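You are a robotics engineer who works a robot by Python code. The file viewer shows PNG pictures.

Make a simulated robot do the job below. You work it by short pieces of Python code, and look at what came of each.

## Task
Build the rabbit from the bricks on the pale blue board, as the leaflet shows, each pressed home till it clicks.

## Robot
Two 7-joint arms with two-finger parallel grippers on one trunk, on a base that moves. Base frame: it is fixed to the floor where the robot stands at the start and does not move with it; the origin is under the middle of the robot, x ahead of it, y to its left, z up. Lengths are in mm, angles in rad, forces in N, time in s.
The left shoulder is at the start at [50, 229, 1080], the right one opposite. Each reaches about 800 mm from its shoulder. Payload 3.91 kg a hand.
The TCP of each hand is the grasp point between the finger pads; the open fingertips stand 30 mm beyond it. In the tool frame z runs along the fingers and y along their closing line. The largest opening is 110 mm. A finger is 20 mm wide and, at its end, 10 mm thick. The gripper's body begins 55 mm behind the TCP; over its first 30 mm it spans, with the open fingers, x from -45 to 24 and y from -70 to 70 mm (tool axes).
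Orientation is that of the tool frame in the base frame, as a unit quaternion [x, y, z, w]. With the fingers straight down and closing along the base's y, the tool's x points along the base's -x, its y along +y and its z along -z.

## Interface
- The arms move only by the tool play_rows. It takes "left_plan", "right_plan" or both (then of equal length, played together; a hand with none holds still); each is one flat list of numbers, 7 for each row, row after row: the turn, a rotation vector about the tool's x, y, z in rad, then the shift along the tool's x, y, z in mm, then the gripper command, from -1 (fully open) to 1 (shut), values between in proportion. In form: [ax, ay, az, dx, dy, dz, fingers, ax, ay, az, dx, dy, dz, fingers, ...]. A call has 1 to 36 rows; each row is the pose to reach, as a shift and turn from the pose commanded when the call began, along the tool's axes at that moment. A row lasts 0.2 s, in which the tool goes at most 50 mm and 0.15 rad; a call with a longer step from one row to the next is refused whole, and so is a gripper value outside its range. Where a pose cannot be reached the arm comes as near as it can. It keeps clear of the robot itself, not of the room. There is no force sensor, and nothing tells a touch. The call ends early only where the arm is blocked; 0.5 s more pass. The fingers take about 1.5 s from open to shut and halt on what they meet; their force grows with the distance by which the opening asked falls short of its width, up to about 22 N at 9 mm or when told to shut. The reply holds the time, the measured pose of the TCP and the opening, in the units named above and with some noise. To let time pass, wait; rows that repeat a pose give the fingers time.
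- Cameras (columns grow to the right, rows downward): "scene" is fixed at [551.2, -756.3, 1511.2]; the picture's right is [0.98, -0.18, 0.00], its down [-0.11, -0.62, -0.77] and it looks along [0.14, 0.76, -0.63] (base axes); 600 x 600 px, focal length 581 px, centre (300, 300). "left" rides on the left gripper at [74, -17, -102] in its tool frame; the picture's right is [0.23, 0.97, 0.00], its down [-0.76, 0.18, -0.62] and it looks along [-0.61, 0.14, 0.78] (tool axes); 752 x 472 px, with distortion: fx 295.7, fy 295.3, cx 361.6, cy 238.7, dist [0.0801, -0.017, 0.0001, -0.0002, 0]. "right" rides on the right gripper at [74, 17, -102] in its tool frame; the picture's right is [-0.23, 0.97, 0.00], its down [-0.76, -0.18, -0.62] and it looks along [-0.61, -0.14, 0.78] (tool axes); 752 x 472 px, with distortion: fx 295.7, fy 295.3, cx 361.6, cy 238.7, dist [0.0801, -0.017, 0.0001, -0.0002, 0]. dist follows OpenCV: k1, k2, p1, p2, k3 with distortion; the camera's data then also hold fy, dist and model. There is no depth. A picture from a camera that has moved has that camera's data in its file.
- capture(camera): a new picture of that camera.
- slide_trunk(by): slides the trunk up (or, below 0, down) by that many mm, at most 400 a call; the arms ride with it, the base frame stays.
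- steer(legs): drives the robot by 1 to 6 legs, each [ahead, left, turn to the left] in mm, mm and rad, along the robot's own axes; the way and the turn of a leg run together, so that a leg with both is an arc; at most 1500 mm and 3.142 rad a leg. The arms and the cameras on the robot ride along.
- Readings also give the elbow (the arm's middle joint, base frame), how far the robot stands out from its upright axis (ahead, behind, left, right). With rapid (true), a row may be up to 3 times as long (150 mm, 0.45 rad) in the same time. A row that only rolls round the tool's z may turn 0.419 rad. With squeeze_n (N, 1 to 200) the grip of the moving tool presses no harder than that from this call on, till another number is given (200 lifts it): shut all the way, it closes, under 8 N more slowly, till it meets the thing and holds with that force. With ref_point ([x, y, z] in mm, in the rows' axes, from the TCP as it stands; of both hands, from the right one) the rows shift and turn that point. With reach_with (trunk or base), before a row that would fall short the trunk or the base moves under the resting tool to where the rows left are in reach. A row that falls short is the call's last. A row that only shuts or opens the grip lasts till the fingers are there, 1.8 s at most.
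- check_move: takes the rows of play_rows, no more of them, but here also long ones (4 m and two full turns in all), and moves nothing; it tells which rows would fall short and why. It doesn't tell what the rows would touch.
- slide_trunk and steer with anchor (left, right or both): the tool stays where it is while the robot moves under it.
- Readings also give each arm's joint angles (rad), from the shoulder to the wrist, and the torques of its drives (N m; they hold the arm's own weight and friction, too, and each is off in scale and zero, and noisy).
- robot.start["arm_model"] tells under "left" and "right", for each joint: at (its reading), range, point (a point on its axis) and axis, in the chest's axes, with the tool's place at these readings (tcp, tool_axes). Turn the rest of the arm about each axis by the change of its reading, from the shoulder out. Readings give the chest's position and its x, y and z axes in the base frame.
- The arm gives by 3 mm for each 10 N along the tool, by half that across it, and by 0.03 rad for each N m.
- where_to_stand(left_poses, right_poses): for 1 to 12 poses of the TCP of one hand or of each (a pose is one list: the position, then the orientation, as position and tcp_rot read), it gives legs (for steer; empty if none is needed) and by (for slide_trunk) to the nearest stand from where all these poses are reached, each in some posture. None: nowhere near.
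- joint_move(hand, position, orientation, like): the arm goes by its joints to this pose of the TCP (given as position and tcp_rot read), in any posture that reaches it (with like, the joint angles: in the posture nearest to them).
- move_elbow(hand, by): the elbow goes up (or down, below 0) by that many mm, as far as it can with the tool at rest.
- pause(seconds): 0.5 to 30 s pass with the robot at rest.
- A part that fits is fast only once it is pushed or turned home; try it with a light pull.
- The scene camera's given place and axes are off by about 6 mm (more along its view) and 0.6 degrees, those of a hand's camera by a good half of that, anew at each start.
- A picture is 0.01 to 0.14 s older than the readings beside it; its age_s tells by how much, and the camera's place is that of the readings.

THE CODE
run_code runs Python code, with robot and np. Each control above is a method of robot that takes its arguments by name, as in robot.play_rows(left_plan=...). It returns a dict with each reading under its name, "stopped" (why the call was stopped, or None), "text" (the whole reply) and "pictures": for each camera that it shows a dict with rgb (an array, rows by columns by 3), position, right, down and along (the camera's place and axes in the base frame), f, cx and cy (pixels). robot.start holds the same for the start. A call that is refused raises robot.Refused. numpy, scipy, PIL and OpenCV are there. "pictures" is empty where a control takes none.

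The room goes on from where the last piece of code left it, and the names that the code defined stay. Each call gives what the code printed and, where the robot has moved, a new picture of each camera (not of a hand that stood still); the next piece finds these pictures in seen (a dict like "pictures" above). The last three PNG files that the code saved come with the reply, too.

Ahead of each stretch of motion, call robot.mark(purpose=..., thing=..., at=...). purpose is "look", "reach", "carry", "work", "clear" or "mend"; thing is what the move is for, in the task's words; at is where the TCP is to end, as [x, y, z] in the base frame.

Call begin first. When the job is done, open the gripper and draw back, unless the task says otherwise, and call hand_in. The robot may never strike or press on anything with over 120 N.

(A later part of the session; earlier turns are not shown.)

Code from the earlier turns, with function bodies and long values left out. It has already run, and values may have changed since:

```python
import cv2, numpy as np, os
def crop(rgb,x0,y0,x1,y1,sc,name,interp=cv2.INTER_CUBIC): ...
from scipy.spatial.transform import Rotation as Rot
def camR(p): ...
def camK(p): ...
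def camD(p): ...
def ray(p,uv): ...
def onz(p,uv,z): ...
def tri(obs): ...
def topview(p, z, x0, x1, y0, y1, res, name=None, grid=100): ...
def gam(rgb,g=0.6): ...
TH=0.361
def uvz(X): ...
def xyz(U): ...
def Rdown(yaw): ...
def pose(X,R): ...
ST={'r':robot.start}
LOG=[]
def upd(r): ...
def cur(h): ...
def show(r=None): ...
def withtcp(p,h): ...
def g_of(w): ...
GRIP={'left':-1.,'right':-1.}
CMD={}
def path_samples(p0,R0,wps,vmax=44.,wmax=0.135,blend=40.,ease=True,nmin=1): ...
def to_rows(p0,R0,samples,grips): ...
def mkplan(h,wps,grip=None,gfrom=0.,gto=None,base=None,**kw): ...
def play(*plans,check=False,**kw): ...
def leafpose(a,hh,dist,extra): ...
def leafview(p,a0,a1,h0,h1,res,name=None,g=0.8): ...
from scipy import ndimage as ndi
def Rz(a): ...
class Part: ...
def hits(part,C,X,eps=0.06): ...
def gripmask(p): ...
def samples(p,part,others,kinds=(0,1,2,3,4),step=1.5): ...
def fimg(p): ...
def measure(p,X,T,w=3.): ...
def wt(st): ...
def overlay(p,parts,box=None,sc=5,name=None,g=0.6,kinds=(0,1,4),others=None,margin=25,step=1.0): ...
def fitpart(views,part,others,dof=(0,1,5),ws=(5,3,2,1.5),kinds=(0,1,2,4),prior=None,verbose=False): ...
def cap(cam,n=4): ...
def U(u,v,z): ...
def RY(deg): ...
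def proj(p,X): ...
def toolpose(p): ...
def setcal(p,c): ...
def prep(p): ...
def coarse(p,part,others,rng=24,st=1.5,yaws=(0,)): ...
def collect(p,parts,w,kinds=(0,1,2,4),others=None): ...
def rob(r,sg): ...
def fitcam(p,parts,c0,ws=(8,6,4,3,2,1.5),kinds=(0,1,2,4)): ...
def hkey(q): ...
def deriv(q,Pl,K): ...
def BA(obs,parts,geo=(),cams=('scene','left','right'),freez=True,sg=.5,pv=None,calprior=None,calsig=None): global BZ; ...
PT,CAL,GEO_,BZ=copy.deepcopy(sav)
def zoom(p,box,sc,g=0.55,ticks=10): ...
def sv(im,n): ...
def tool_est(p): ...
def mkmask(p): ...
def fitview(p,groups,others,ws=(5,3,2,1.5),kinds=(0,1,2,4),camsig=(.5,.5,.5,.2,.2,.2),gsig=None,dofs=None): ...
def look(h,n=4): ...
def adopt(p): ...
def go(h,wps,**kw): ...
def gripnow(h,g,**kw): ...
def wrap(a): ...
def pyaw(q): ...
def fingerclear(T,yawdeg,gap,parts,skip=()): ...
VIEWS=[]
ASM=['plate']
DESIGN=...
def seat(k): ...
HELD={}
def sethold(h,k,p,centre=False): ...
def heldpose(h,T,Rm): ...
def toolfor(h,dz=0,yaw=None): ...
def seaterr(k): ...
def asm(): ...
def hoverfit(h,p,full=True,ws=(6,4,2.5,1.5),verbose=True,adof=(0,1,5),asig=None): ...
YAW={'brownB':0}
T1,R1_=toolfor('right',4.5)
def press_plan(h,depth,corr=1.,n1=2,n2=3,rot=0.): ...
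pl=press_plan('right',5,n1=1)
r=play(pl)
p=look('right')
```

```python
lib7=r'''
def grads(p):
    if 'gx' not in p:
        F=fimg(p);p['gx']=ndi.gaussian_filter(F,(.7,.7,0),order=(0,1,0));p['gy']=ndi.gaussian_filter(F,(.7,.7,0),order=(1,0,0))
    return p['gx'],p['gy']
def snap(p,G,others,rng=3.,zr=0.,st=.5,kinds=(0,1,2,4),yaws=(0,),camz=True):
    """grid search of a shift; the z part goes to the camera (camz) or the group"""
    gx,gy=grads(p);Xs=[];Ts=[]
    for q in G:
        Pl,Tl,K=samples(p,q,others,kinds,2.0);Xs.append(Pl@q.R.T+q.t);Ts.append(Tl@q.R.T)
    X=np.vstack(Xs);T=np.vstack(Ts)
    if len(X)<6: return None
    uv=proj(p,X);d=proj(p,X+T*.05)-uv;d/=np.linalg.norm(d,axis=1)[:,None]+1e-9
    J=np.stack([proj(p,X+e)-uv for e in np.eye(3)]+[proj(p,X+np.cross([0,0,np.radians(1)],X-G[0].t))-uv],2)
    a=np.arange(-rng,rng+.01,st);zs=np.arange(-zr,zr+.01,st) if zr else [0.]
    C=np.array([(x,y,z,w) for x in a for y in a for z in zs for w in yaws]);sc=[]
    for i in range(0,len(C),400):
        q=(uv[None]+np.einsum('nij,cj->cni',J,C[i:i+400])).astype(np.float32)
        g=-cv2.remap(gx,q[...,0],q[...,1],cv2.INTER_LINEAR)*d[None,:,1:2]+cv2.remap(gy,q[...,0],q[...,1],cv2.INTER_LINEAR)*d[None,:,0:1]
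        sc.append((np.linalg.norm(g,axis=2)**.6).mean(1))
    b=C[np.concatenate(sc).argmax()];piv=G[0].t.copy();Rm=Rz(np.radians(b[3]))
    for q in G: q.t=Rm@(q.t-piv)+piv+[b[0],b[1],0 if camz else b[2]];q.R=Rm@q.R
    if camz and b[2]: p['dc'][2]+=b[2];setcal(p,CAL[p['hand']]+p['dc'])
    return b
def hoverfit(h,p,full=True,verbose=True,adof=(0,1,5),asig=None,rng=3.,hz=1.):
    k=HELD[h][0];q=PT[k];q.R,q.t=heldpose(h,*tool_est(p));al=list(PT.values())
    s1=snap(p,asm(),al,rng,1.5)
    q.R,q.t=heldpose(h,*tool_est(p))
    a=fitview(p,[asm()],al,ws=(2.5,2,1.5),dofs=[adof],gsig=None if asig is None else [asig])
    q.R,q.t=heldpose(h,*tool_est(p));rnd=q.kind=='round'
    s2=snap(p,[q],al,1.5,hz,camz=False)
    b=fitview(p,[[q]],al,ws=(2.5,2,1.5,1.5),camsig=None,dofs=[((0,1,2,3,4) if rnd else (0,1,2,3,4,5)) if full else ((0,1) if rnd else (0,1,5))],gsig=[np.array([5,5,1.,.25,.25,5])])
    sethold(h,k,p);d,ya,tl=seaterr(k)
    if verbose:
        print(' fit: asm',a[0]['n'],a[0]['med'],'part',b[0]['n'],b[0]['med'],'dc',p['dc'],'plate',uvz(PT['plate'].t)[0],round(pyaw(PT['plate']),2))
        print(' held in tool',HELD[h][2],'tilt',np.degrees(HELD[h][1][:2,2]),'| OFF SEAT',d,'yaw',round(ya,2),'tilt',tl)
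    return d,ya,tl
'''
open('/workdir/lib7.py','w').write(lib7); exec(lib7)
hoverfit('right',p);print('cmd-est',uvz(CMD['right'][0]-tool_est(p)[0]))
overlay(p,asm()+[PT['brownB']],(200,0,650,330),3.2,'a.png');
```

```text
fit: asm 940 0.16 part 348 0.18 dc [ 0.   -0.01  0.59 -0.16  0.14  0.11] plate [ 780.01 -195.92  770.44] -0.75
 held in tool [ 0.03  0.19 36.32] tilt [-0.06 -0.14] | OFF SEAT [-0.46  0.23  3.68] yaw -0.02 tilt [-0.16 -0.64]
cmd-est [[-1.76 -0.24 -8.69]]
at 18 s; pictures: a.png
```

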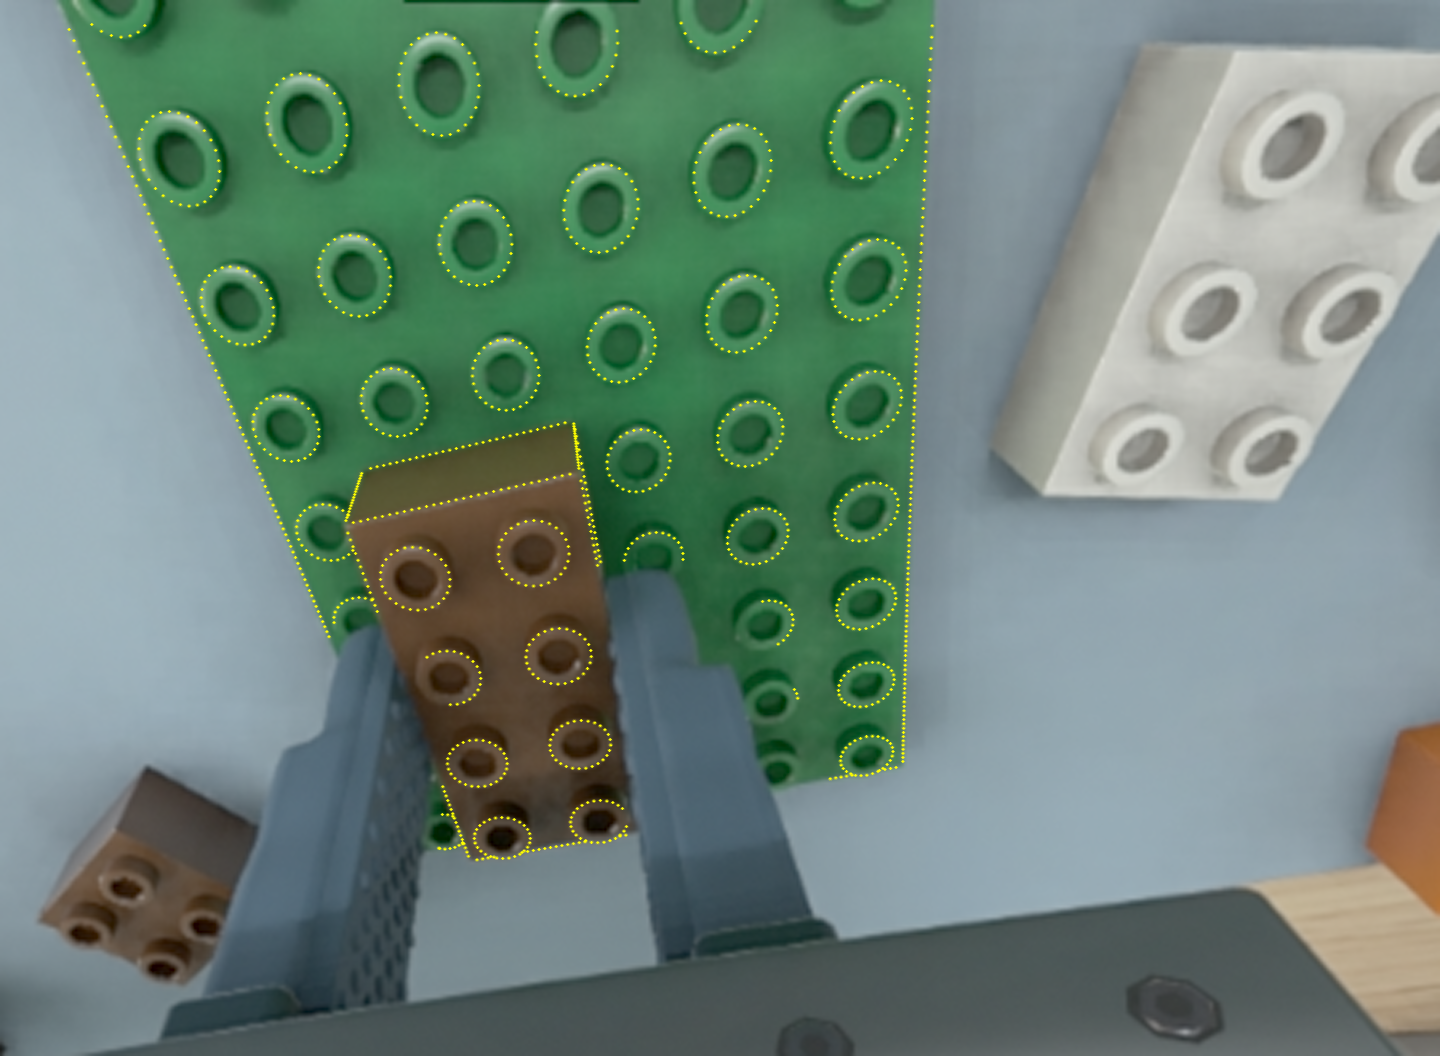

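```python
lib8=r'''
AM=robot.start['arm_model']
def fk(h,qq):
    m=AM[h];Rm=np.eye(3);t=np.zeros(3);pts=[];axs=[]
    for i in range(7):
        a=Rm@np.array(m['axis'][i]);a/=np.linalg.norm(a);c=Rm@np.array(m['point'][i])+t;pts.append(c);axs.append(a)
        D=Rot.from_rotvec(a*(qq[i]-m['at'][i])).as_matrix();Rm=D@Rm;t=D@(t-c)+c
    return Rm@np.array(m['tcp'])+t,Rm@np.array(m['tool_axes']).T,np.array(pts),np.array(axs)
def force(h,r0,r1):
    T,Rm,pts,axs=fk(h,r1[h+'_joint angles']);Pc=T+Rm@[0,0,33]
    J=np.cross(axs,(Pc-pts)/1000);dt=np.array(r1[h+'_joint torques'])-np.array(r0[h+'_joint torques'])
    w=np.array([1,1,1,1,2,2,2.]);F=np.linalg.lstsq(J*w[:,None],-dt*w,rcond=None)[0]
    return F,(J@F+dt)
'''
open('/workdir/lib8.py','w').write(lib8); exec(lib8)
print(force('right',LOG[-2],LOG[-1]));print(LOG[-1]['right_joint angles'],LOG[-2]['right_joint angles'],LOG[-1]['chest position'],LOG[-1]['chest axes'])
print(ST['r']['text'])
sv(zoom(p,(295,100,435,280),7),'a.png')
```

```text
(array([-1.16, -2.44, 13.98]), array([-0.08,  0.33,  0.14,  0.25,  0.04, -0.08,  0.05]))
[1.485, 0.113, -1.684, 1.15, -1.597, 1.414, -2.084] [1.491, 0.115, -1.684, 1.155, -1.592, 1.421, -2.084] [342.7, -100.1, 1078.7] [[0.9365, 0.3506, 0.0014], [-0.3506, 0.9365, 0.0001], [-0.0013, -0.0006, 1.0]]
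time: 18.2
left_position: [568.2, 212.5, 934.5]
left_tcp_rot: [-0.18, 0.984, 0.002, 0.0]
left_finger_gap: 83.7
left_joint angles: [2.014, 1.056, -1.881, 2.339, -1.363, 1.484, -1.899]
left_joint torques: [7.18, -2.77, 4.83, -1.66, 0.05, 0.06, 0.07]
left_elbow: [360.4, 432.0, 1146.8]
right_position: [834.9, 88.7, 818.3]
right_tcp_rot: [-0.171, 0.985, 0.004, 0.002]
right_finger_gap: 30.7
right_joint angles: [1.485, 0.113, -1.684, 1.15, -1.597, 1.414, -2.084]
right_joint torques: [5.9, -1.53, 0.55, 0.46, 0.09, -0.68, 0.04]
right_elbow: [763.5, -202.1, 1050.3]
right joints allow a turn about the tool's z of: [5.061, -0.873]
trunk travel left (down, up): [-299.0, 204.0]
robot x, y, heading: [341.4, -97.9, 0.355]
stands out: [571.0, 295.0, 552.0, 309.0]
chest position: [342.7, -100.1, 1078.7]
chest axes: [[0.9365, 0.3506, 0.0014], [-0.3506, 0.9365, 0.0001], [-0.0013, -0.0006, 1.0]]
at 18 s; pictures: a.png
```

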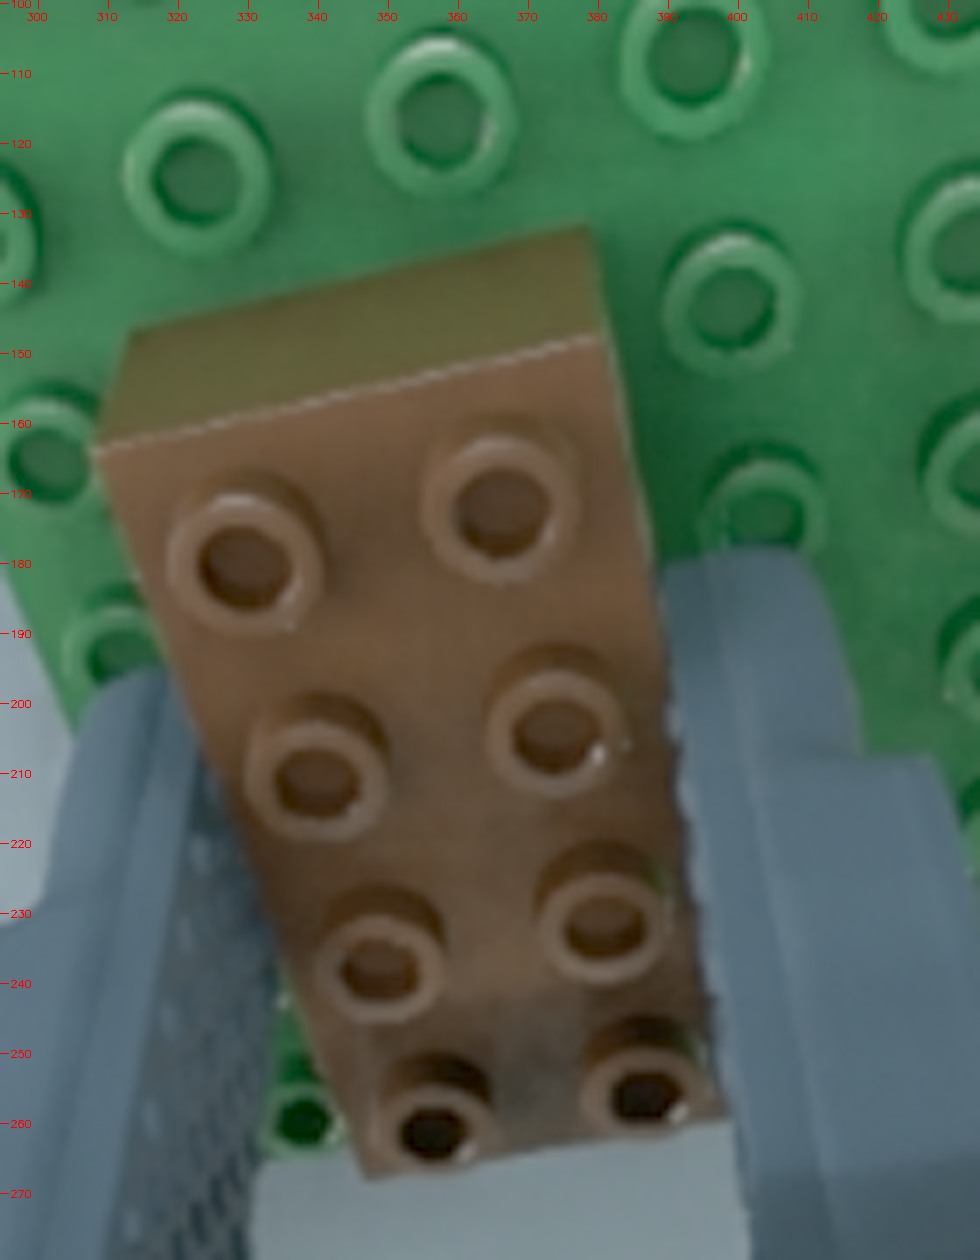

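```python
FREE=LOG[-2]
def zmove(h,dzs,lat=(0,0),**kw):
    T0,R0=CMD[h];l=PT['plate'].R@[lat[0],lat[1],0]
    sm=[(T0+l+[0,0,z],R0,1) for z in dzs];return play(dict(h=h,p0=T0,R0=R0,sm=sm,gs=[GRIP[h]]*len(sm)),**kw)
robot.mark(purpose='work',thing='brown 2x4 brick',at=list(map(float,toolfor('right',0)[0])))
r=zmove('right',[-3,-6,-8],lat=(.3,-.1));print(force('right',FREE,r)[0],r['right_position'],r['right_finger_gap'],r['time'])
p=look('right');hoverfit('right',p,hz=3);print('cmd-est',uvz(CMD['right'][0]-tool_est(p)[0]))
overlay(p,asm()+[PT['brownB']],(200,0,650,330),3.2,'a.png');
```

```text
[-2.9  -4.23 20.29] [833.8, 88.5, 813.7] 30.7 19.1
 fit: asm 931 0.16 part 351 0.16 dc [ 0.   -0.01  0.66 -0.06  0.06  0.04] plate [ 779.93 -194.93  770.44] -0.84
 held in tool [ 0.01  0.17 35.98] tilt [-0.25 -0.12] | OFF SEAT [-0.33  0.26  0.48] yaw -0.01 tilt [-0.06 -0.56]
cmd-est [[ -1.43  -1.37 -13.16]]
at 19 s; pictures: scene, right, a.png
```

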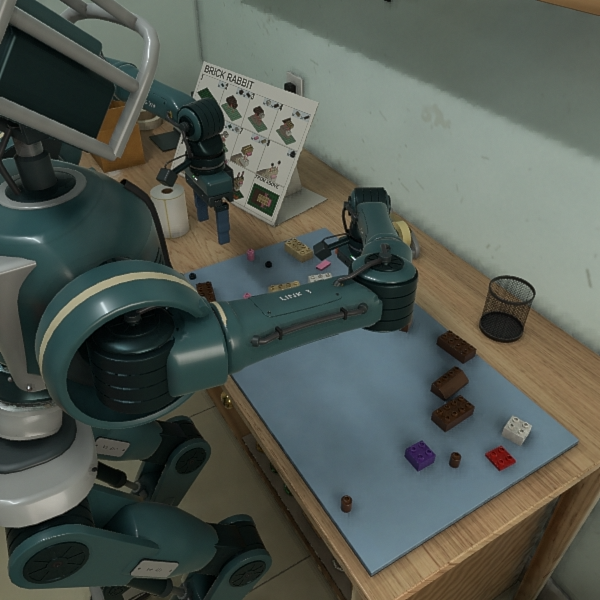

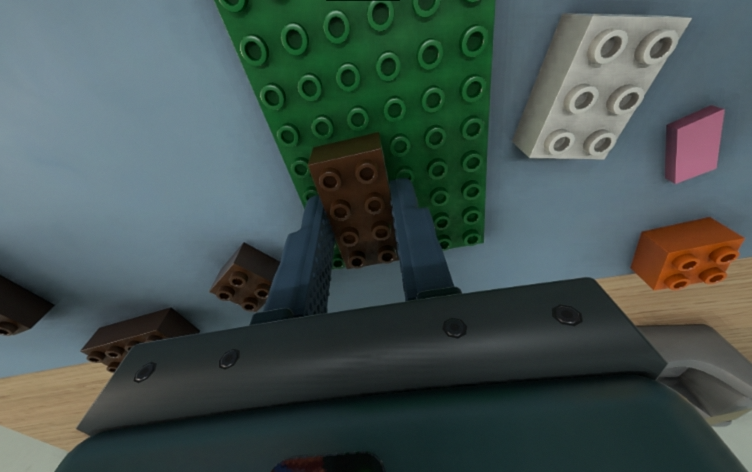

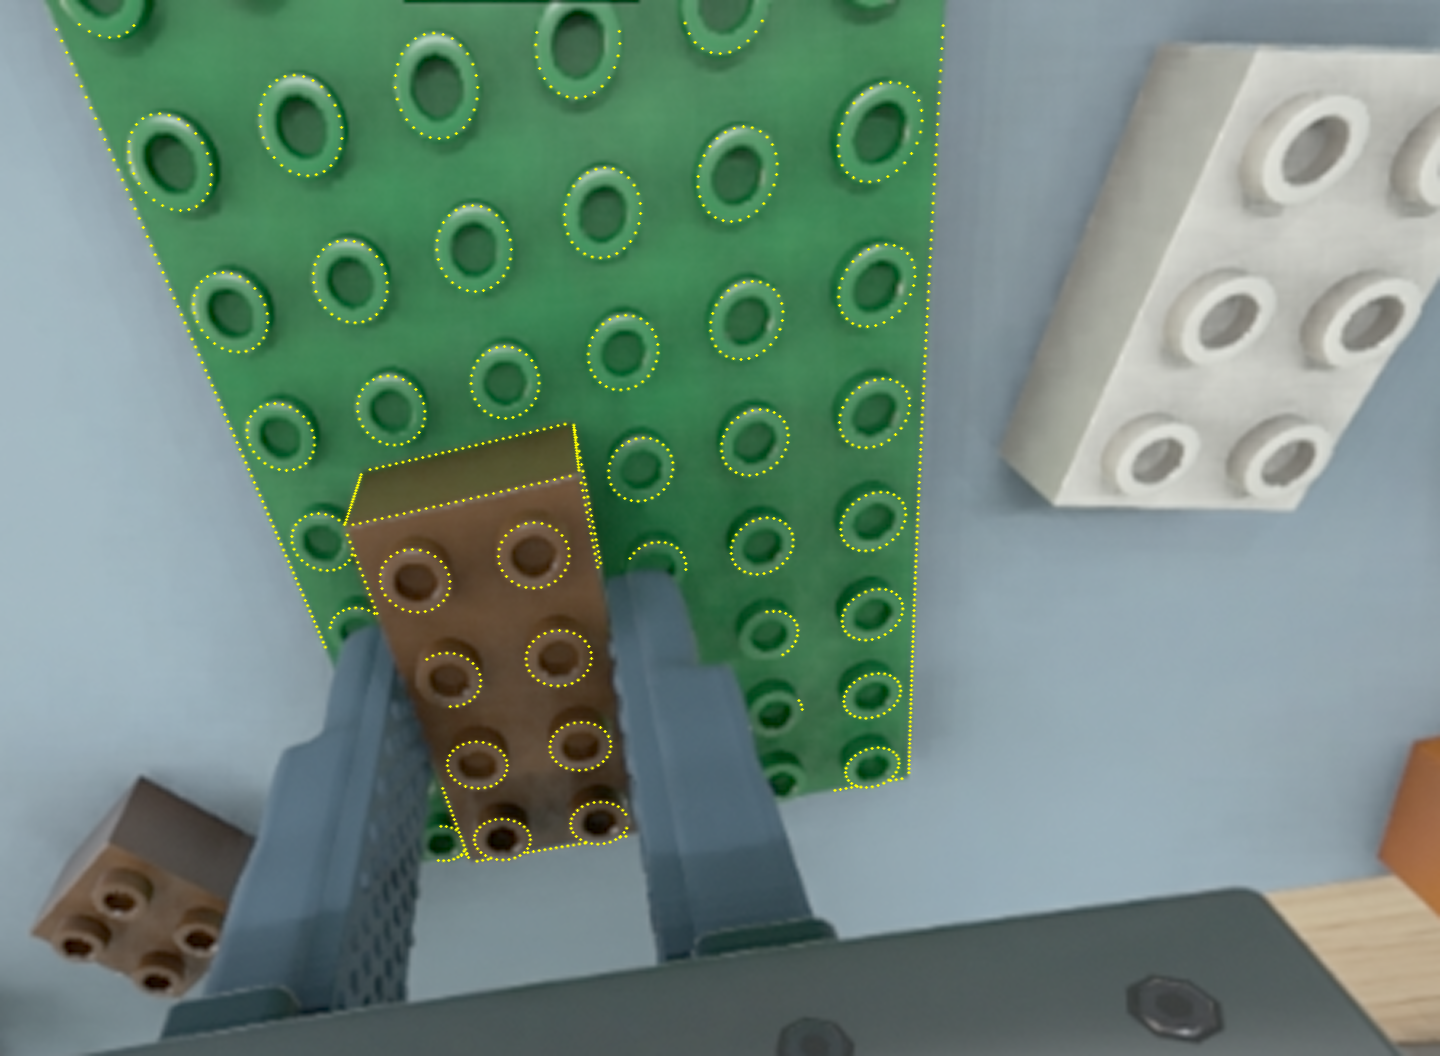

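```python
r=zmove('right',[-3,-5]);print(force('right',FREE,r)[0],r['right_position'],r['right_finger_gap'],r['time'])
p=look('right');hoverfit('right',p,hz=3);print('cmd-est',uvz(CMD['right'][0]-tool_est(p)[0]))
```

```text
[-4.97 -6.06 27.79] [833.8, 88.6, 813.4] 30.7 19.8
 fit: asm 930 0.17 part 347 0.2 dc [ 0.01 -0.01  0.71 -0.03  0.06  0.05] plate [ 780.   -194.92  770.44] -0.83
 held in tool [ 0.04  0.16 35.75] tilt [-0.36 -0.15] | OFF SEAT [-0.33  0.24  0.46] yaw 0.01 tilt [-0.01 -0.55]
cmd-est [[ -1.48  -1.4  -17.9 ]]
at 20 s; pictures: scene
```

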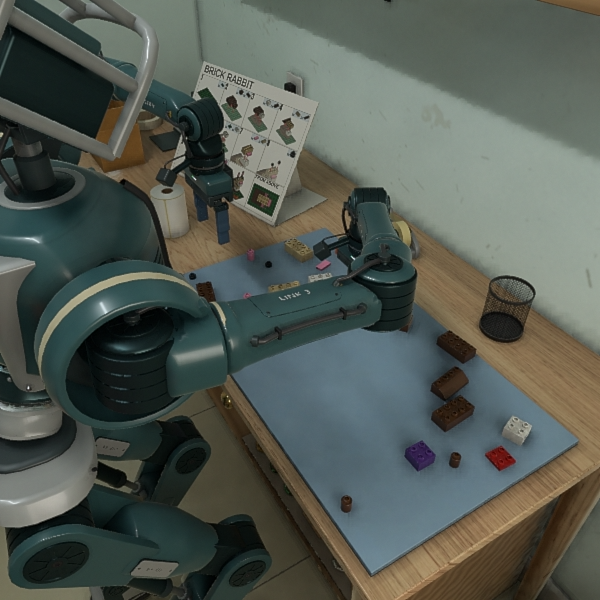

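```python
r=zmove('right',[9,16,21]);print(force('right',FREE,r)[0],r['right_position'],r['right_finger_gap'],r['time'])
p=look('right');al=list(PT.values())
sav={k:(PT[k].R.copy(),PT[k].t.copy()) for k in PT}
ref=[PT[k] for k in('white23','orange','tile','brown22')]
snap(p,ref,al,3,1.5);print(fitview(p,[[q] for q in ref],al,ws=(3,2,1.5)),p['dc'])
q=PT['brownB'];q.R,q.t=heldpose('right',*tool_est(p))
print(snap(p,asm(),al,3,3,camz=False));print(fitview(p,[asm(),[q]],al,ws=(2.5,2,1.5),camsig=None,dofs=[range(6),range(6)]))
print('plate',uvz(PT['plate'].t),np.degrees(PT['plate'].R[:2,2]),seaterr('brownB'),'cmd-est',uvz(CMD['right'][0]-tool_est(p)[0]))
overlay(p,al,(200,0,752,330),2.7,'a.png');
```

```text
[ 0.38  1.16 -0.8 ] [834.2, 88.2, 815.7] 30.7 20.9
[{'g': 'white23', 'n': 365, 'med': 0.21, 'd': array([-0.21, -1.38,  0.  ,  0.  ,  0.  ,  0.15])}, {'g': 'orange', 'n': 254, 'med': 0.21, 'd': array([-0.7 , -1.51,  0.  ,  0.  ,  0.  , -0.96])}, {'g': 'tile', 'n': 100, 'med': 0.39, 'd': array([-1.22, -1.33,  0.  ,  0.  ,  0.  ,  0.14])}, {'g': 'brown22', 'n': 162, 'med': 0.26, 'd': array([-0.08, -0.88,  0.  ,  0.  ,  0.  , -0.08])}] [-0.   -0.02  2.34 -0.25  0.3   0.24]
[-2.  -1.5  2.5  0. ]
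[{'g': 'plate', 'n': 930, 'med': 0.16, 'd': array([ 0.03,  0.17, -0.29, -0.15,  0.48, -0.  ])}, {'g': 'brownB', 'n': 352, 'med': 0.19, 'd': array([-0.04, -0.  ,  0.04, -0.01,  0.08, -0.02])}]
plate [[ 777.69 -195.47  772.65]] [0.55 0.17] (array([-0.36,  0.24,  0.49]), np.float64(-0.016882961830575027), array([ 0.04, -0.51])) cmd-est [[ 0.42 -0.86  1.22]]
at 21 s; pictures: scene, a.png
```

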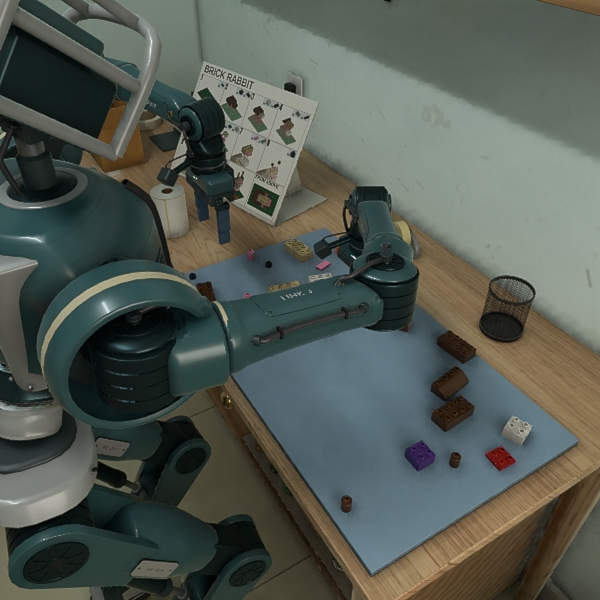

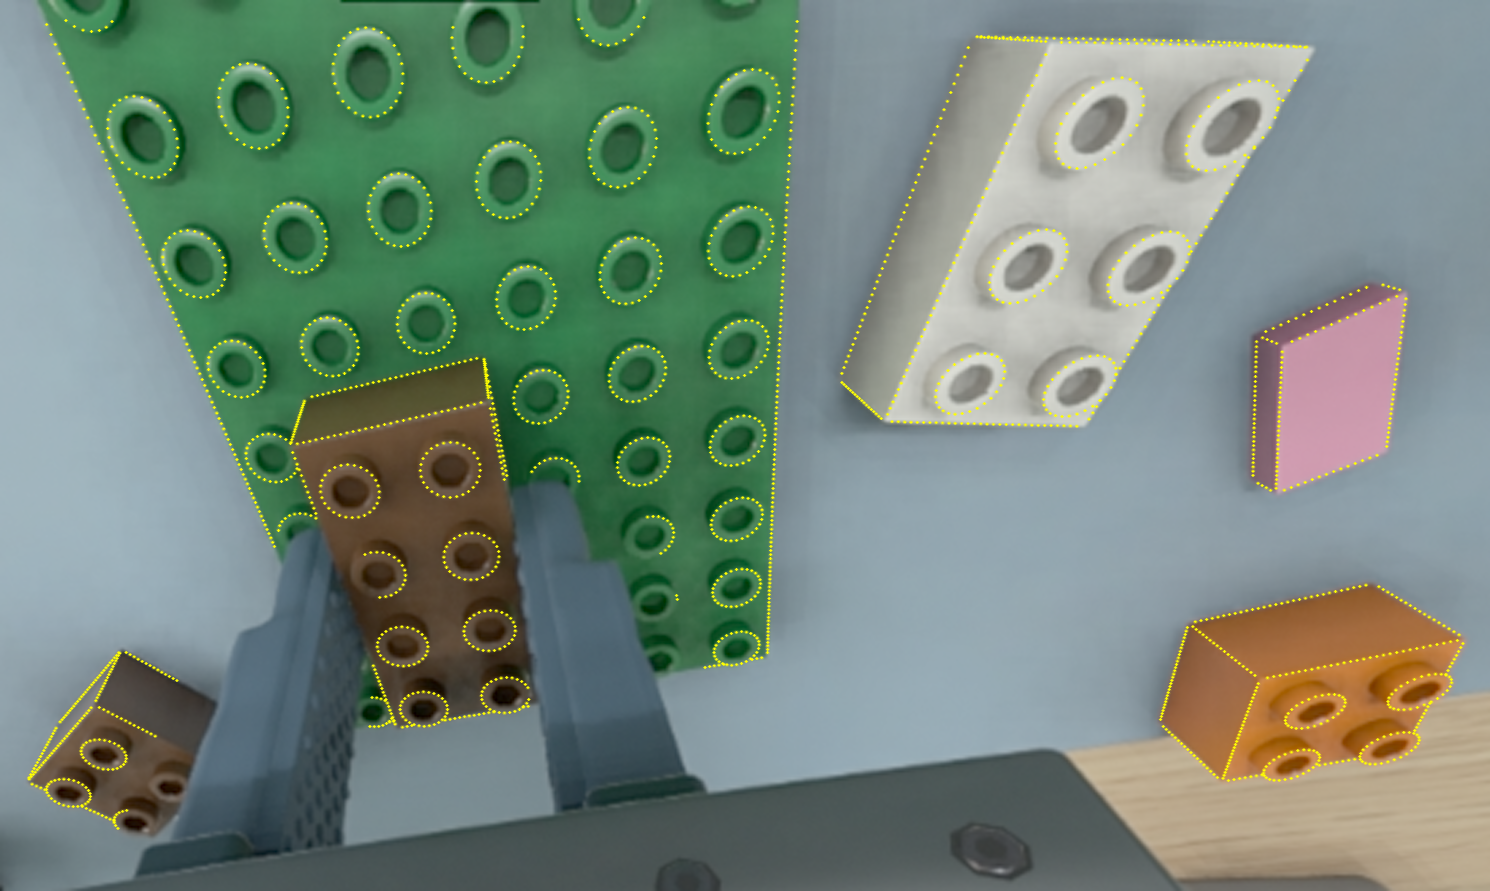

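```python
lib9=r'''
class Seq:
    def __init__(s,h): s.h=h;s.p0,s.R0=CMD[h];s.sm=[];s.gs=[];s.g=GRIP[h]
    def end(s): return s.sm[-1][:2] if s.sm else (s.p0,s.R0)
    def path(s,wps,grip=None,gfrom=0.,**kw):
        for m in path_samples(*s.end(),wps,**kw):
            if grip is not None and m[2]>gfrom: s.g=grip
            s.sm.append(m);s.gs.append(s.g)
        return s
    def z(s,dzs):
        T,Rq=s.end()
        for z in dzs: s.sm.append((T+[0,0,z],Rq,0));s.gs.append(s.g)
        return s
    def grip(s,g): T,Rq=s.end();s.g=g;s.sm.append((T,Rq,0));s.gs.append(g);return s
    def plan(s): return dict(h=s.h,p0=s.p0,R0=s.R0,sm=s.sm,gs=s.gs)
def run(*seqs,**kw):
    pls=[q.plan() for q in seqs];c=play(*pls,check=True)
    if not c.startswith('every'): raise RuntimeError(c)
    return play(*pls,**kw)
def mark(purpose,thing,at): robot.mark(purpose=purpose,thing=thing,at=[float(x) for x in at])
def flatten():
    P=PT['plate'];P.R=Rz(P.yaw);P.t[2]=BZ
    for k in ASM[1:]: PT[k].R,PT[k].t=seat(k)
def addpart(h):
    k=HELD.pop(h)[0];ASM.append(k);flatten()
NAME={'brownA':'brown 2x4 brick','brownB':'brown 2x4 brick','brownC':'brown 2x4 brick','brownD':'brown 2x4 brick','brown22':'brown 2x2 brick','white22':'white 2x2 brick','slope':'brown sloped brick','tanA':'tan 2x4 brick','tanB':'tan 2x4 brick',
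'orange':'orange 2x2 brick','red':'red 2x2 plate','green22':'green 2x2 plate','white23':'white 2x3 brick','tile':'pink tile','blackA':'black round plate','blackB':'black round plate','earA':'brown round brick','earB':'brown round brick','pinkA':'pink round brick','pinkB':'pink round brick'}
def loose(): return [q for k,q in PT.items() if k not in ASM and k not in [v[0] for v in HELD.values()]]
def picklook(h,k,rng=4,n=4,pic=True):
    p=look(h,n);al=list(PT.values());q=PT[k]
    near=[o for o in loose() if o is not q and np.linalg.norm(o.t-q.t)<150 and len(samples(p,o,al,(0,1,4))[0])>40]
    G=[[q]]+[[o] for o in near]
    if len(samples(p,PT['plate'],al,(0,1,4))[0])>150 and np.linalg.norm(PT['plate'].t-q.t)<220: G.append(asm())
    for g in G: snap(p,g,al,rng,0,st=.7,yaws=(0,) if g[0].kind=='round' else (-3,-1.5,0,1.5,3))
    o=fitview(p,G,al,ws=(3,2,1.5,1.5),dofs=[(0,1) if g[0].kind=='round' else (0,1,5) for g in G])
    Te,Re=tool_est(p);Rl=Re.T@q.R
    print([(a['g'],a['n'],a['med']) for a in o],'dc',p['dc']);print(' part in tool',(q.t-Te)@Re,'yaw',round((np.degrees(np.arctan2(Rl[1,0],Rl[0,0]))+45)%90-45,2),'tool tilt',np.degrees(Re[:2,2]))
    adopt(p)
    if pic: overlay(p,al,(170,0,600,330),2.6,'a.png')
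    return p
'''
open('/workdir/lib9.py','w').write(lib9); exec(lib9)
addpart('right')
k='brownD';q=PT[k];ya=pyaw(q)-90;T=q.t+[0,0,38];print(fingerclear(T,ya,82,PT.values(),[k]))
sq=Seq('right').z([-3.2]).grip(g_of(46));mark('clear',NAME['brownB'],sq.end()[0]);run(sq)
sq=Seq('right');T0,R0=sq.end()
sq.path([(T0+[0,0,42],R0,20),(T+[0,0,42],RY(ya),25),(T,RY(ya))],grip=g_of(82),gfrom=.9);print(len(sq.sm))
mark('reach',NAME[k],T);run(sq);show()
p=picklook('right',k)
```

```text
[(20.9, 'slope'), (31.8, 'purple'), (47.3, 'earA')]
14
left [569.1, 212.7, 934.2] uv [607.55  -2.02 934.2 ] [-0.179, 0.984, 0.002, -0.001] gap 83.7 q [2.012, 1.056, -1.883, 2.34, -1.367, 1.482, -1.897] elbow [365.3, 432.1, 1147.9]
right [908.9, -203.1, 807.6] uv [ 778.58 -511.04  807.6 ] [0.54, 0.841, 0.001, -0.001] gap 82.0 q [1.478, 0.92, -1.698, 1.585, -1.628, 1.367, -0.967] elbow [742.7, -445.2, 1058.0]
t 24.8 stopped None base [341.4, -97.9, 0.355] [343.6, -99.7, 1080.6] [552.0, 295.0, 553.0, 529.0]
[('brownD', 430, 0.21), ('slope', 272, 0.25), ('purple', 98, 0.19)] dc [-0.   -0.    0.48  0.02 -0.06 -0.05]
 part in tool [ 1.28 -1.82 37.74] yaw 0.17 tool tilt [0.04 0.19]
  est-cmd [ 0.9  -0.72 -0.26] [ 3.38 -0.73  3.68] mrad
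at 25 s; pictures: scene, right, a.png
```

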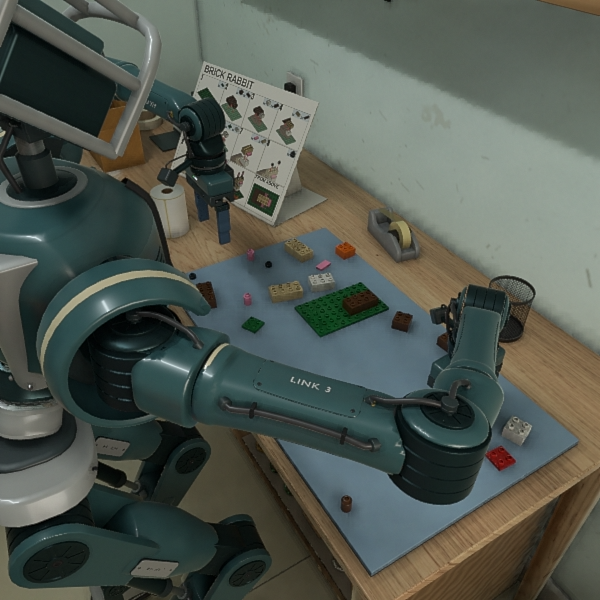

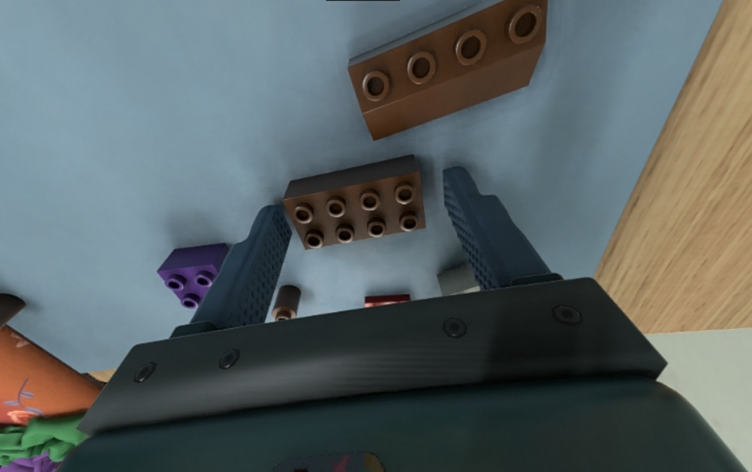

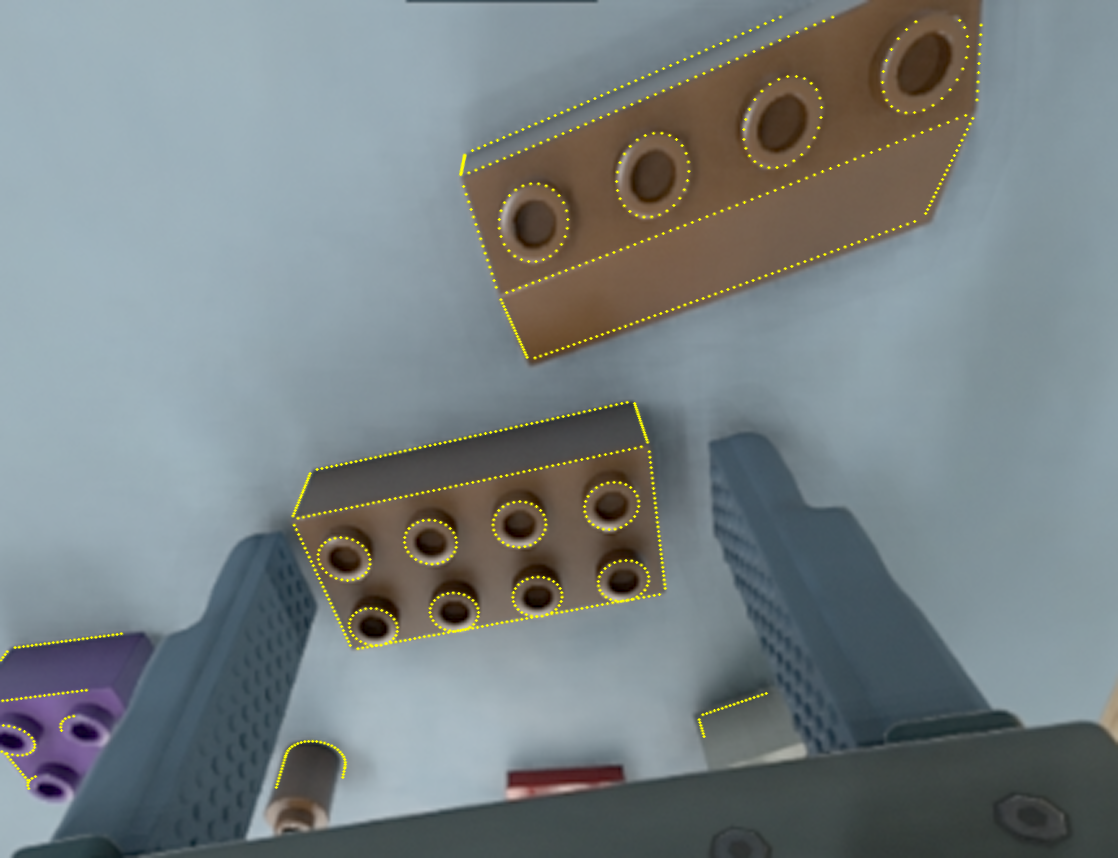

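```python
lib10=r'''
def carry(h,k,p,lift,off=(0,0),dz=9,via=None,vmax=40,close=True,**kw):
    if close:
        sethold(h,k,p,True);r=gripnow(h,1.,**kw);print('gap',r[h+'_finger_gap'])
    T1,R1=toolfor(h,dz);T1=T1+PT['plate'].R@[off[0],off[1],0];sq=Seq(h);T0,R0=sq.end();zt=BZ+lift+HELD[h][2][2]
    w=[(np.r_[T0[:2],min(zt,T0[2]+45)],R0,22)]+(via or [])+[(np.r_[T1[:2],max(zt,T1[2]+12)],R1,16),(T1,R1)]
    sq.path(w,vmax=vmax);mark('carry',NAME[k],T1);run(sq)
    return hoverlook(h)
def hoverlook(h,pic=True,**kw):
    k=HELD[h][0];p=look(h);hoverfit(h,p,**kw);adopt(p);ST['free']=ST['r']
    if pic: overlay(p,asm()+[PT[k]],(190,0,590,310),3,'a.png')
    return p
BIAS={'left':np.zeros(3),'right':np.array([.2,0,-.35])}   # reading of a seated part, in tool axes
def offseat(h):
    k=HELD[h][0];q=PT[k];d,ya,tl=seaterr(k);P=PT['plate']
    d=d+np.r_[np.radians(tl)*q.h*.5,0]-CMD[h][1].apply(BIAS[h])@P.R
    return d,ya,tl
def align(h,dz=4.6,rot=.5,aim=(0,0),nmin=2):
    k=HELD[h][0];d,ya,tl=offseat(h);P=PT['plate'];T0,R0=CMD[h];tl_=HELD[h][2]
    v=P.R@np.radians([tl[1]*rot,-tl[0]*rot,-ya]);R1=Rot.from_rotvec(v)*R0
    T1=T0+R0.apply(tl_)-R1.apply(tl_)+P.R@[aim[0]-d[0],aim[1]-d[1],dz-d[2]]
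    sq=Seq(h).path([(T1,R1)],nmin=nmin,vmax=10);mark('carry',NAME[k],T1);play(sq.plan())
def press(h,depth=18,pull=3.,corr=1.,aim=(0,0)):
    k=HELD[h][0];d,ya,tl=offseat(h);P=PT['plate'];T0,R0=CMD[h];tl_=HELD[h][2]
    R1=Rot.from_rotvec([0,0,-np.radians(ya)])*R0
    Ts=T0+R0.apply(tl_)-R1.apply(tl_)+P.R@[(aim[0]-d[0])*corr,(aim[1]-d[1])*corr,-d[2]]
    zs=[min(d[2],3.2),-1]+list(np.linspace(-1,-depth,max(2,int(np.ceil(depth/5.5)))+1)[1:])
    sq=Seq(h);sq.sm=[(Ts+[0,0,z],R1,0) for z in zs];sq.gs=[GRIP[h]]*len(zs);ST['seatT']=Ts
    mark('work',NAME[k],Ts);r=play(sq.plan());print('force',force(h,ST['free'],r)[0],'gap',r[h+'_finger_gap'])
    p=look(h);hoverfit(h,p,hz=3);d,ya,tl=offseat(h);print(' PRESSED: off',d,'defl',(CMD[h][0]-tool_est(p)[0])[2].round(1))
    return p,d
def pulltest(h,p0,up=3.2,pic=True):
    k=HELD[h][0];q=PT[k];al=list(PT.values());d0=seaterr(k)[0];Te0=tool_est(p0)[0];rise=Te0[2]-CMD[h][0][2]+up
    sq=Seq(h).z([rise*.45,rise*.8,rise]);mark('work',NAME[k],sq.end()[0]);r=play(sq.plan());ST['up']=up
    p=look(h);q.R,q.t=heldpose(h,*tool_est(p));z0=PT['plate'].t[2]
    snap(p,asm(),al,3,4,st=.7,camz=False)
    o=fitview(p,[asm()],al,ws=(2.5,2,1.5),camsig=None,dofs=[range(6)])
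    o+=fitview(p,[[q]],al,ws=(2.5,2,1.5),camsig=None,dofs=[(0,1,2,3,4) if q.kind=='round' else range(6)],gsig=[np.array([5,5,1.,.25,.25,5])])
    d=seaterr(k)[0]
    print('PULL: hand up',(tool_est(p)[0][2]-Te0[2]).round(1),'seat up',(seat(k)[1][2]-BZ-DESIGN[k][2]).round(1),'part off seat',d,'was',d0,'force',force(h,ST['free'],r)[0],[(a['n'],a['med']) for a in o])
    if pic: overlay(p,asm()+[q],(190,0,590,310),3,'a.png')
    return p,d-d0
def release(h,w,down=None):
    k=HELD[h][0];addpart(h);sq=Seq(h).z([-(ST['up'] if down is None else down)]).grip(g_of(w));mark('clear',NAME[k],sq.end()[0]);play(sq.plan())
'''
open('/workdir/lib10.py','w').write(lib10); exec(lib10)
YAW['brownD']=-90
p=carry('right','brownD',p,42,off=(0,4));show()
```

```text
gap 62.7
 fit: asm 1204 0.21 part 355 0.26 dc [ 0.   -0.    1.61 -0.18  0.04  0.03] plate [ 777.72 -196.03  770.44] -0.67
 held in tool [ 1.29  0.15 37.31] tilt [ 0.19 -0.01] | OFF SEAT [1.14 4.71 7.6 ] yaw 0.07 tilt [-0.06  0.17]
  est-cmd [ 1.02  0.3  -1.83] [-2.81  0.36  0.63] mrad
left [568.6, 213.0, 933.8] uv [607.18  -1.56 933.8 ] [-0.179, 0.984, 0.002, -0.001] gap 83.7 q [2.028, 1.054, -1.894, 2.339, -1.358, 1.48, -1.901] elbow [366.7, 428.9, 1147.7]
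right [822.2, 121.7, 823.4] uv [ 812.19 -176.55  823.4 ] [0.574, 0.819, 0.0, 0.001] gap 62.7 q [1.497, -0.003, -1.688, 1.035, -1.576, 1.435, -0.517] elbow [750.9, -167.5, 1053.1]
t 28.5 stopped None base [341.4, -97.9, 0.355] [343.3, -100.4, 1078.3] [582.0, 295.0, 553.0, 295.0]
at 28 s; pictures: scene, right, a.png
```

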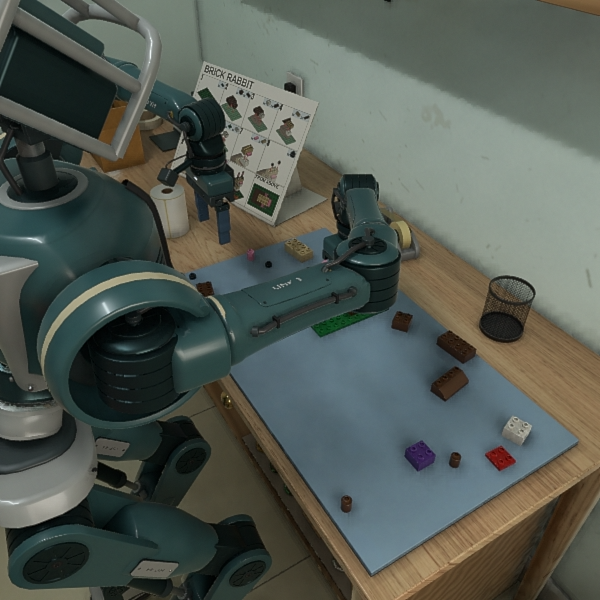

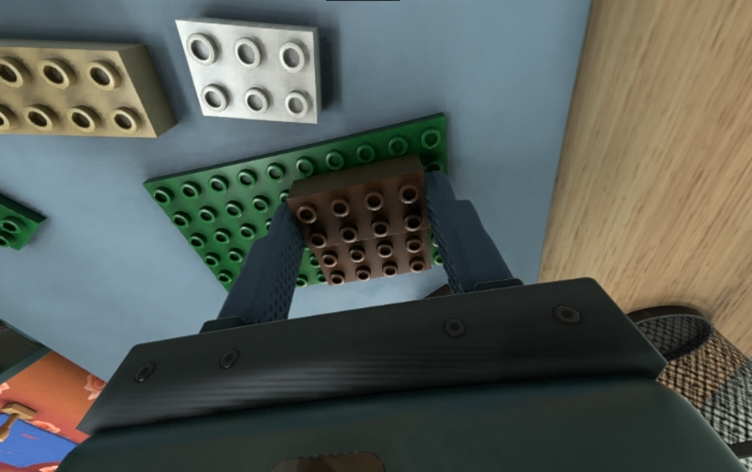

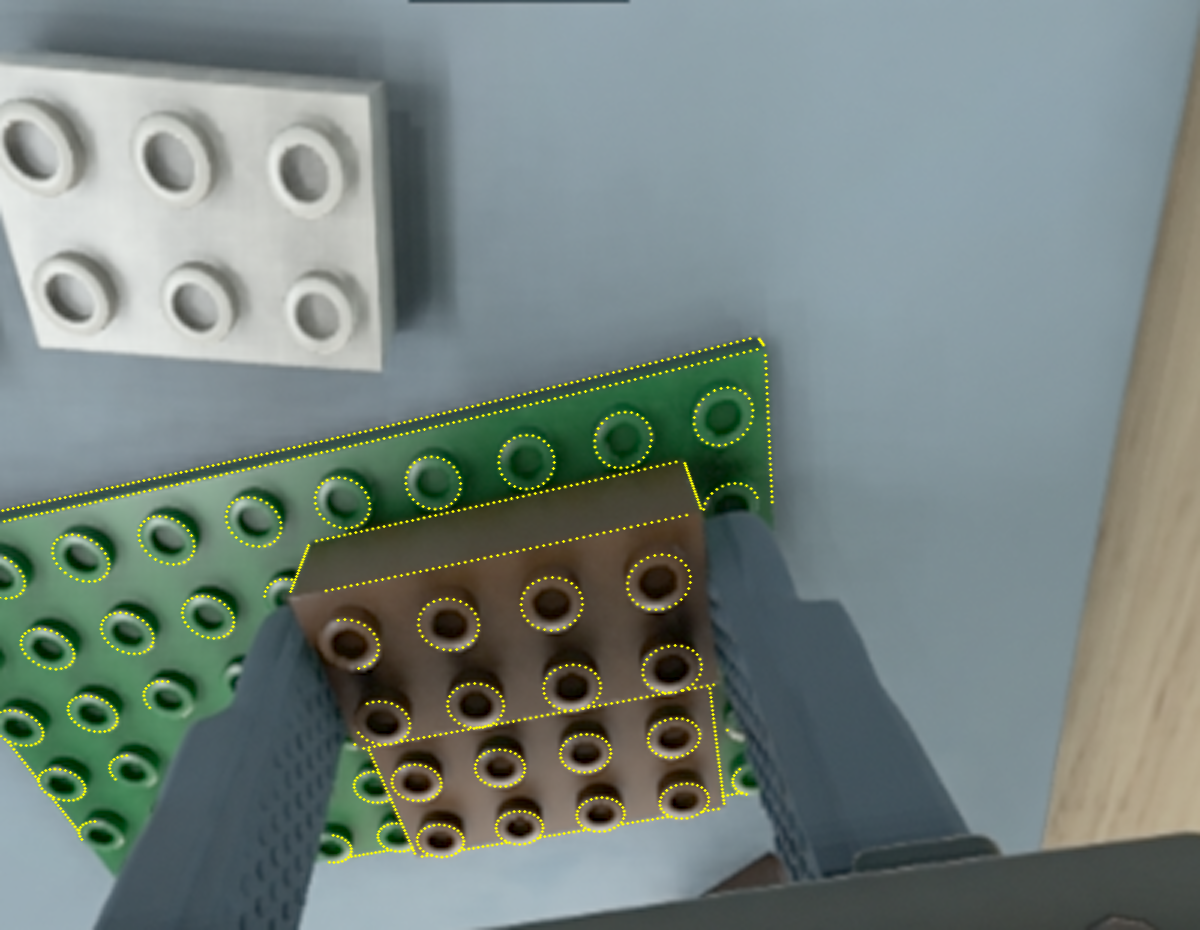

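```python
align('right',4.8,aim=(0,.2))
p=hoverlook('right');print(offseat('right'))
```

```text
fit: asm 1206 0.2 part 359 0.22 dc [ 0.   -0.    0.86 -0.01  0.12  0.1 ] plate [ 777.42 -196.61  770.44] -0.78
 held in tool [ 1.16  0.16 37.42] tilt [ 0.3  -0.08] | OFF SEAT [-1.14  1.83  5.53] yaw 0.18 tilt [-0.17  0.29]
  est-cmd [-1.46  1.02  0.49] [-0.9  -1.73  0.67] mrad
(array([-1.16,  1.67,  5.18]), np.float64(0.18432573936767938), array([-0.17,  0.29]))
at 29 s; pictures: scene, right, a.png
```

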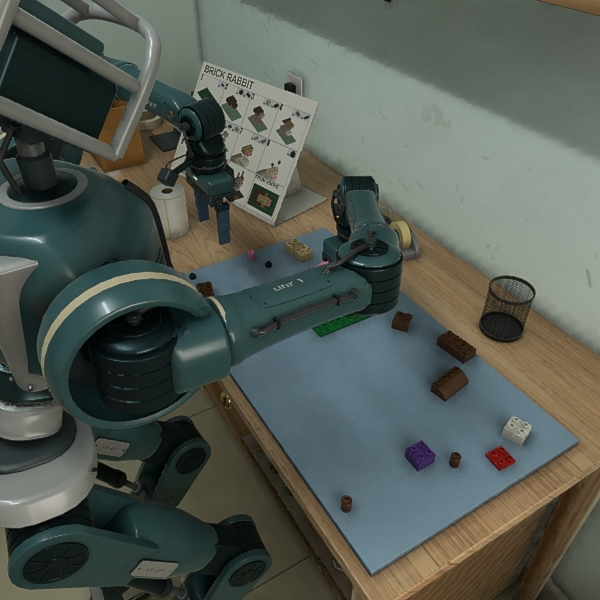

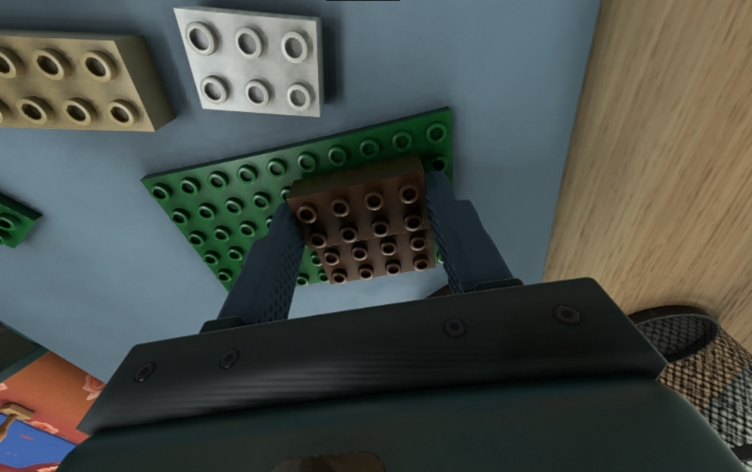

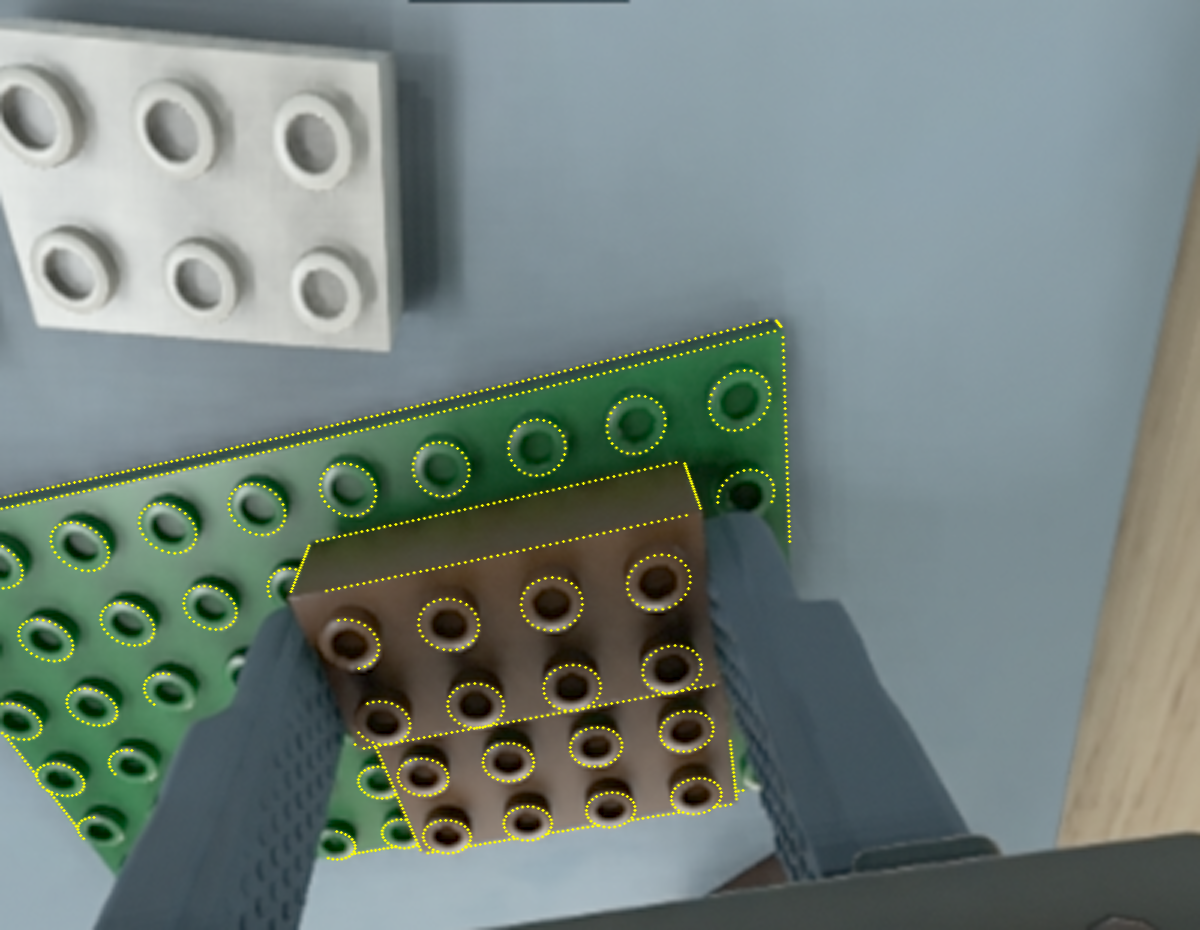

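```python
r=upd(robot.pause(seconds=0.5))
p=hoverlook('right',pic=False);print(offseat('right'))
for l in LOG[-3:]: print(l['time'],l['right_joint angles'],l['right_position'],l['right_tcp_rot'],l['chest position'],l['right_joint torques'])
for v in VIEWS[-3:]: print(v['given']['position'],v['age_s'],toolpose(v)[0])
```

```text
fit: asm 1212 0.19 part 358 0.22 dc [ 0.   -0.    0.9  -0.03  0.11  0.08] plate [ 777.43 -196.38  770.44] -0.77
 held in tool [ 1.1   0.17 37.44] tilt [ 0.41 -0.12] | OFF SEAT [-1.04  1.39  5.37] yaw 0.15 tilt [-0.2   0.38]
  est-cmd [ 0.1  -0.15 -0.14] [-0.    0.25 -0.39] mrad
(array([-1.07,  1.25,  5.02]), np.float64(0.15453997389603558), array([-0.2 ,  0.38]))
28.5 [1.497, -0.003, -1.688, 1.035, -1.576, 1.435, -0.517] [822.2, 121.7, 823.4] [0.574, 0.819, 0.0, 0.001] [343.3, -100.4, 1078.3] [12.56, 0.05, 3.37, 0.11, -0.03, -0.11, 0.03]
29.2 [1.496, 0.01, -1.691, 1.059, -1.58, 1.429, -0.508] [821.6, 117.5, 819.9] [0.574, 0.819, 0.0, 0.001] [343.3, -100.5, 1078.3] [11.79, -0.31, 3.43, 0.1, 0.0, -0.09, 0.0]
29.7 [1.496, 0.01, -1.691, 1.059, -1.58, 1.429, -0.508] [821.8, 117.4, 819.8] [0.574, 0.819, 0.0, 0.001] [343.3, -100.5, 1078.3] [12.14, -0.99, 3.43, -0.01, -0.01, -0.06, -0.02]
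[812.  195.8 925.4] 0.103 [821.23 120.64 823.5 ]
[810.7 191.7 922.7] 0.087 [820.05 116.76 820.66]
[810.9 191.6 922.6] 0.096 [820.18 116.63 820.57]
at 30 s; pictures: scene
```

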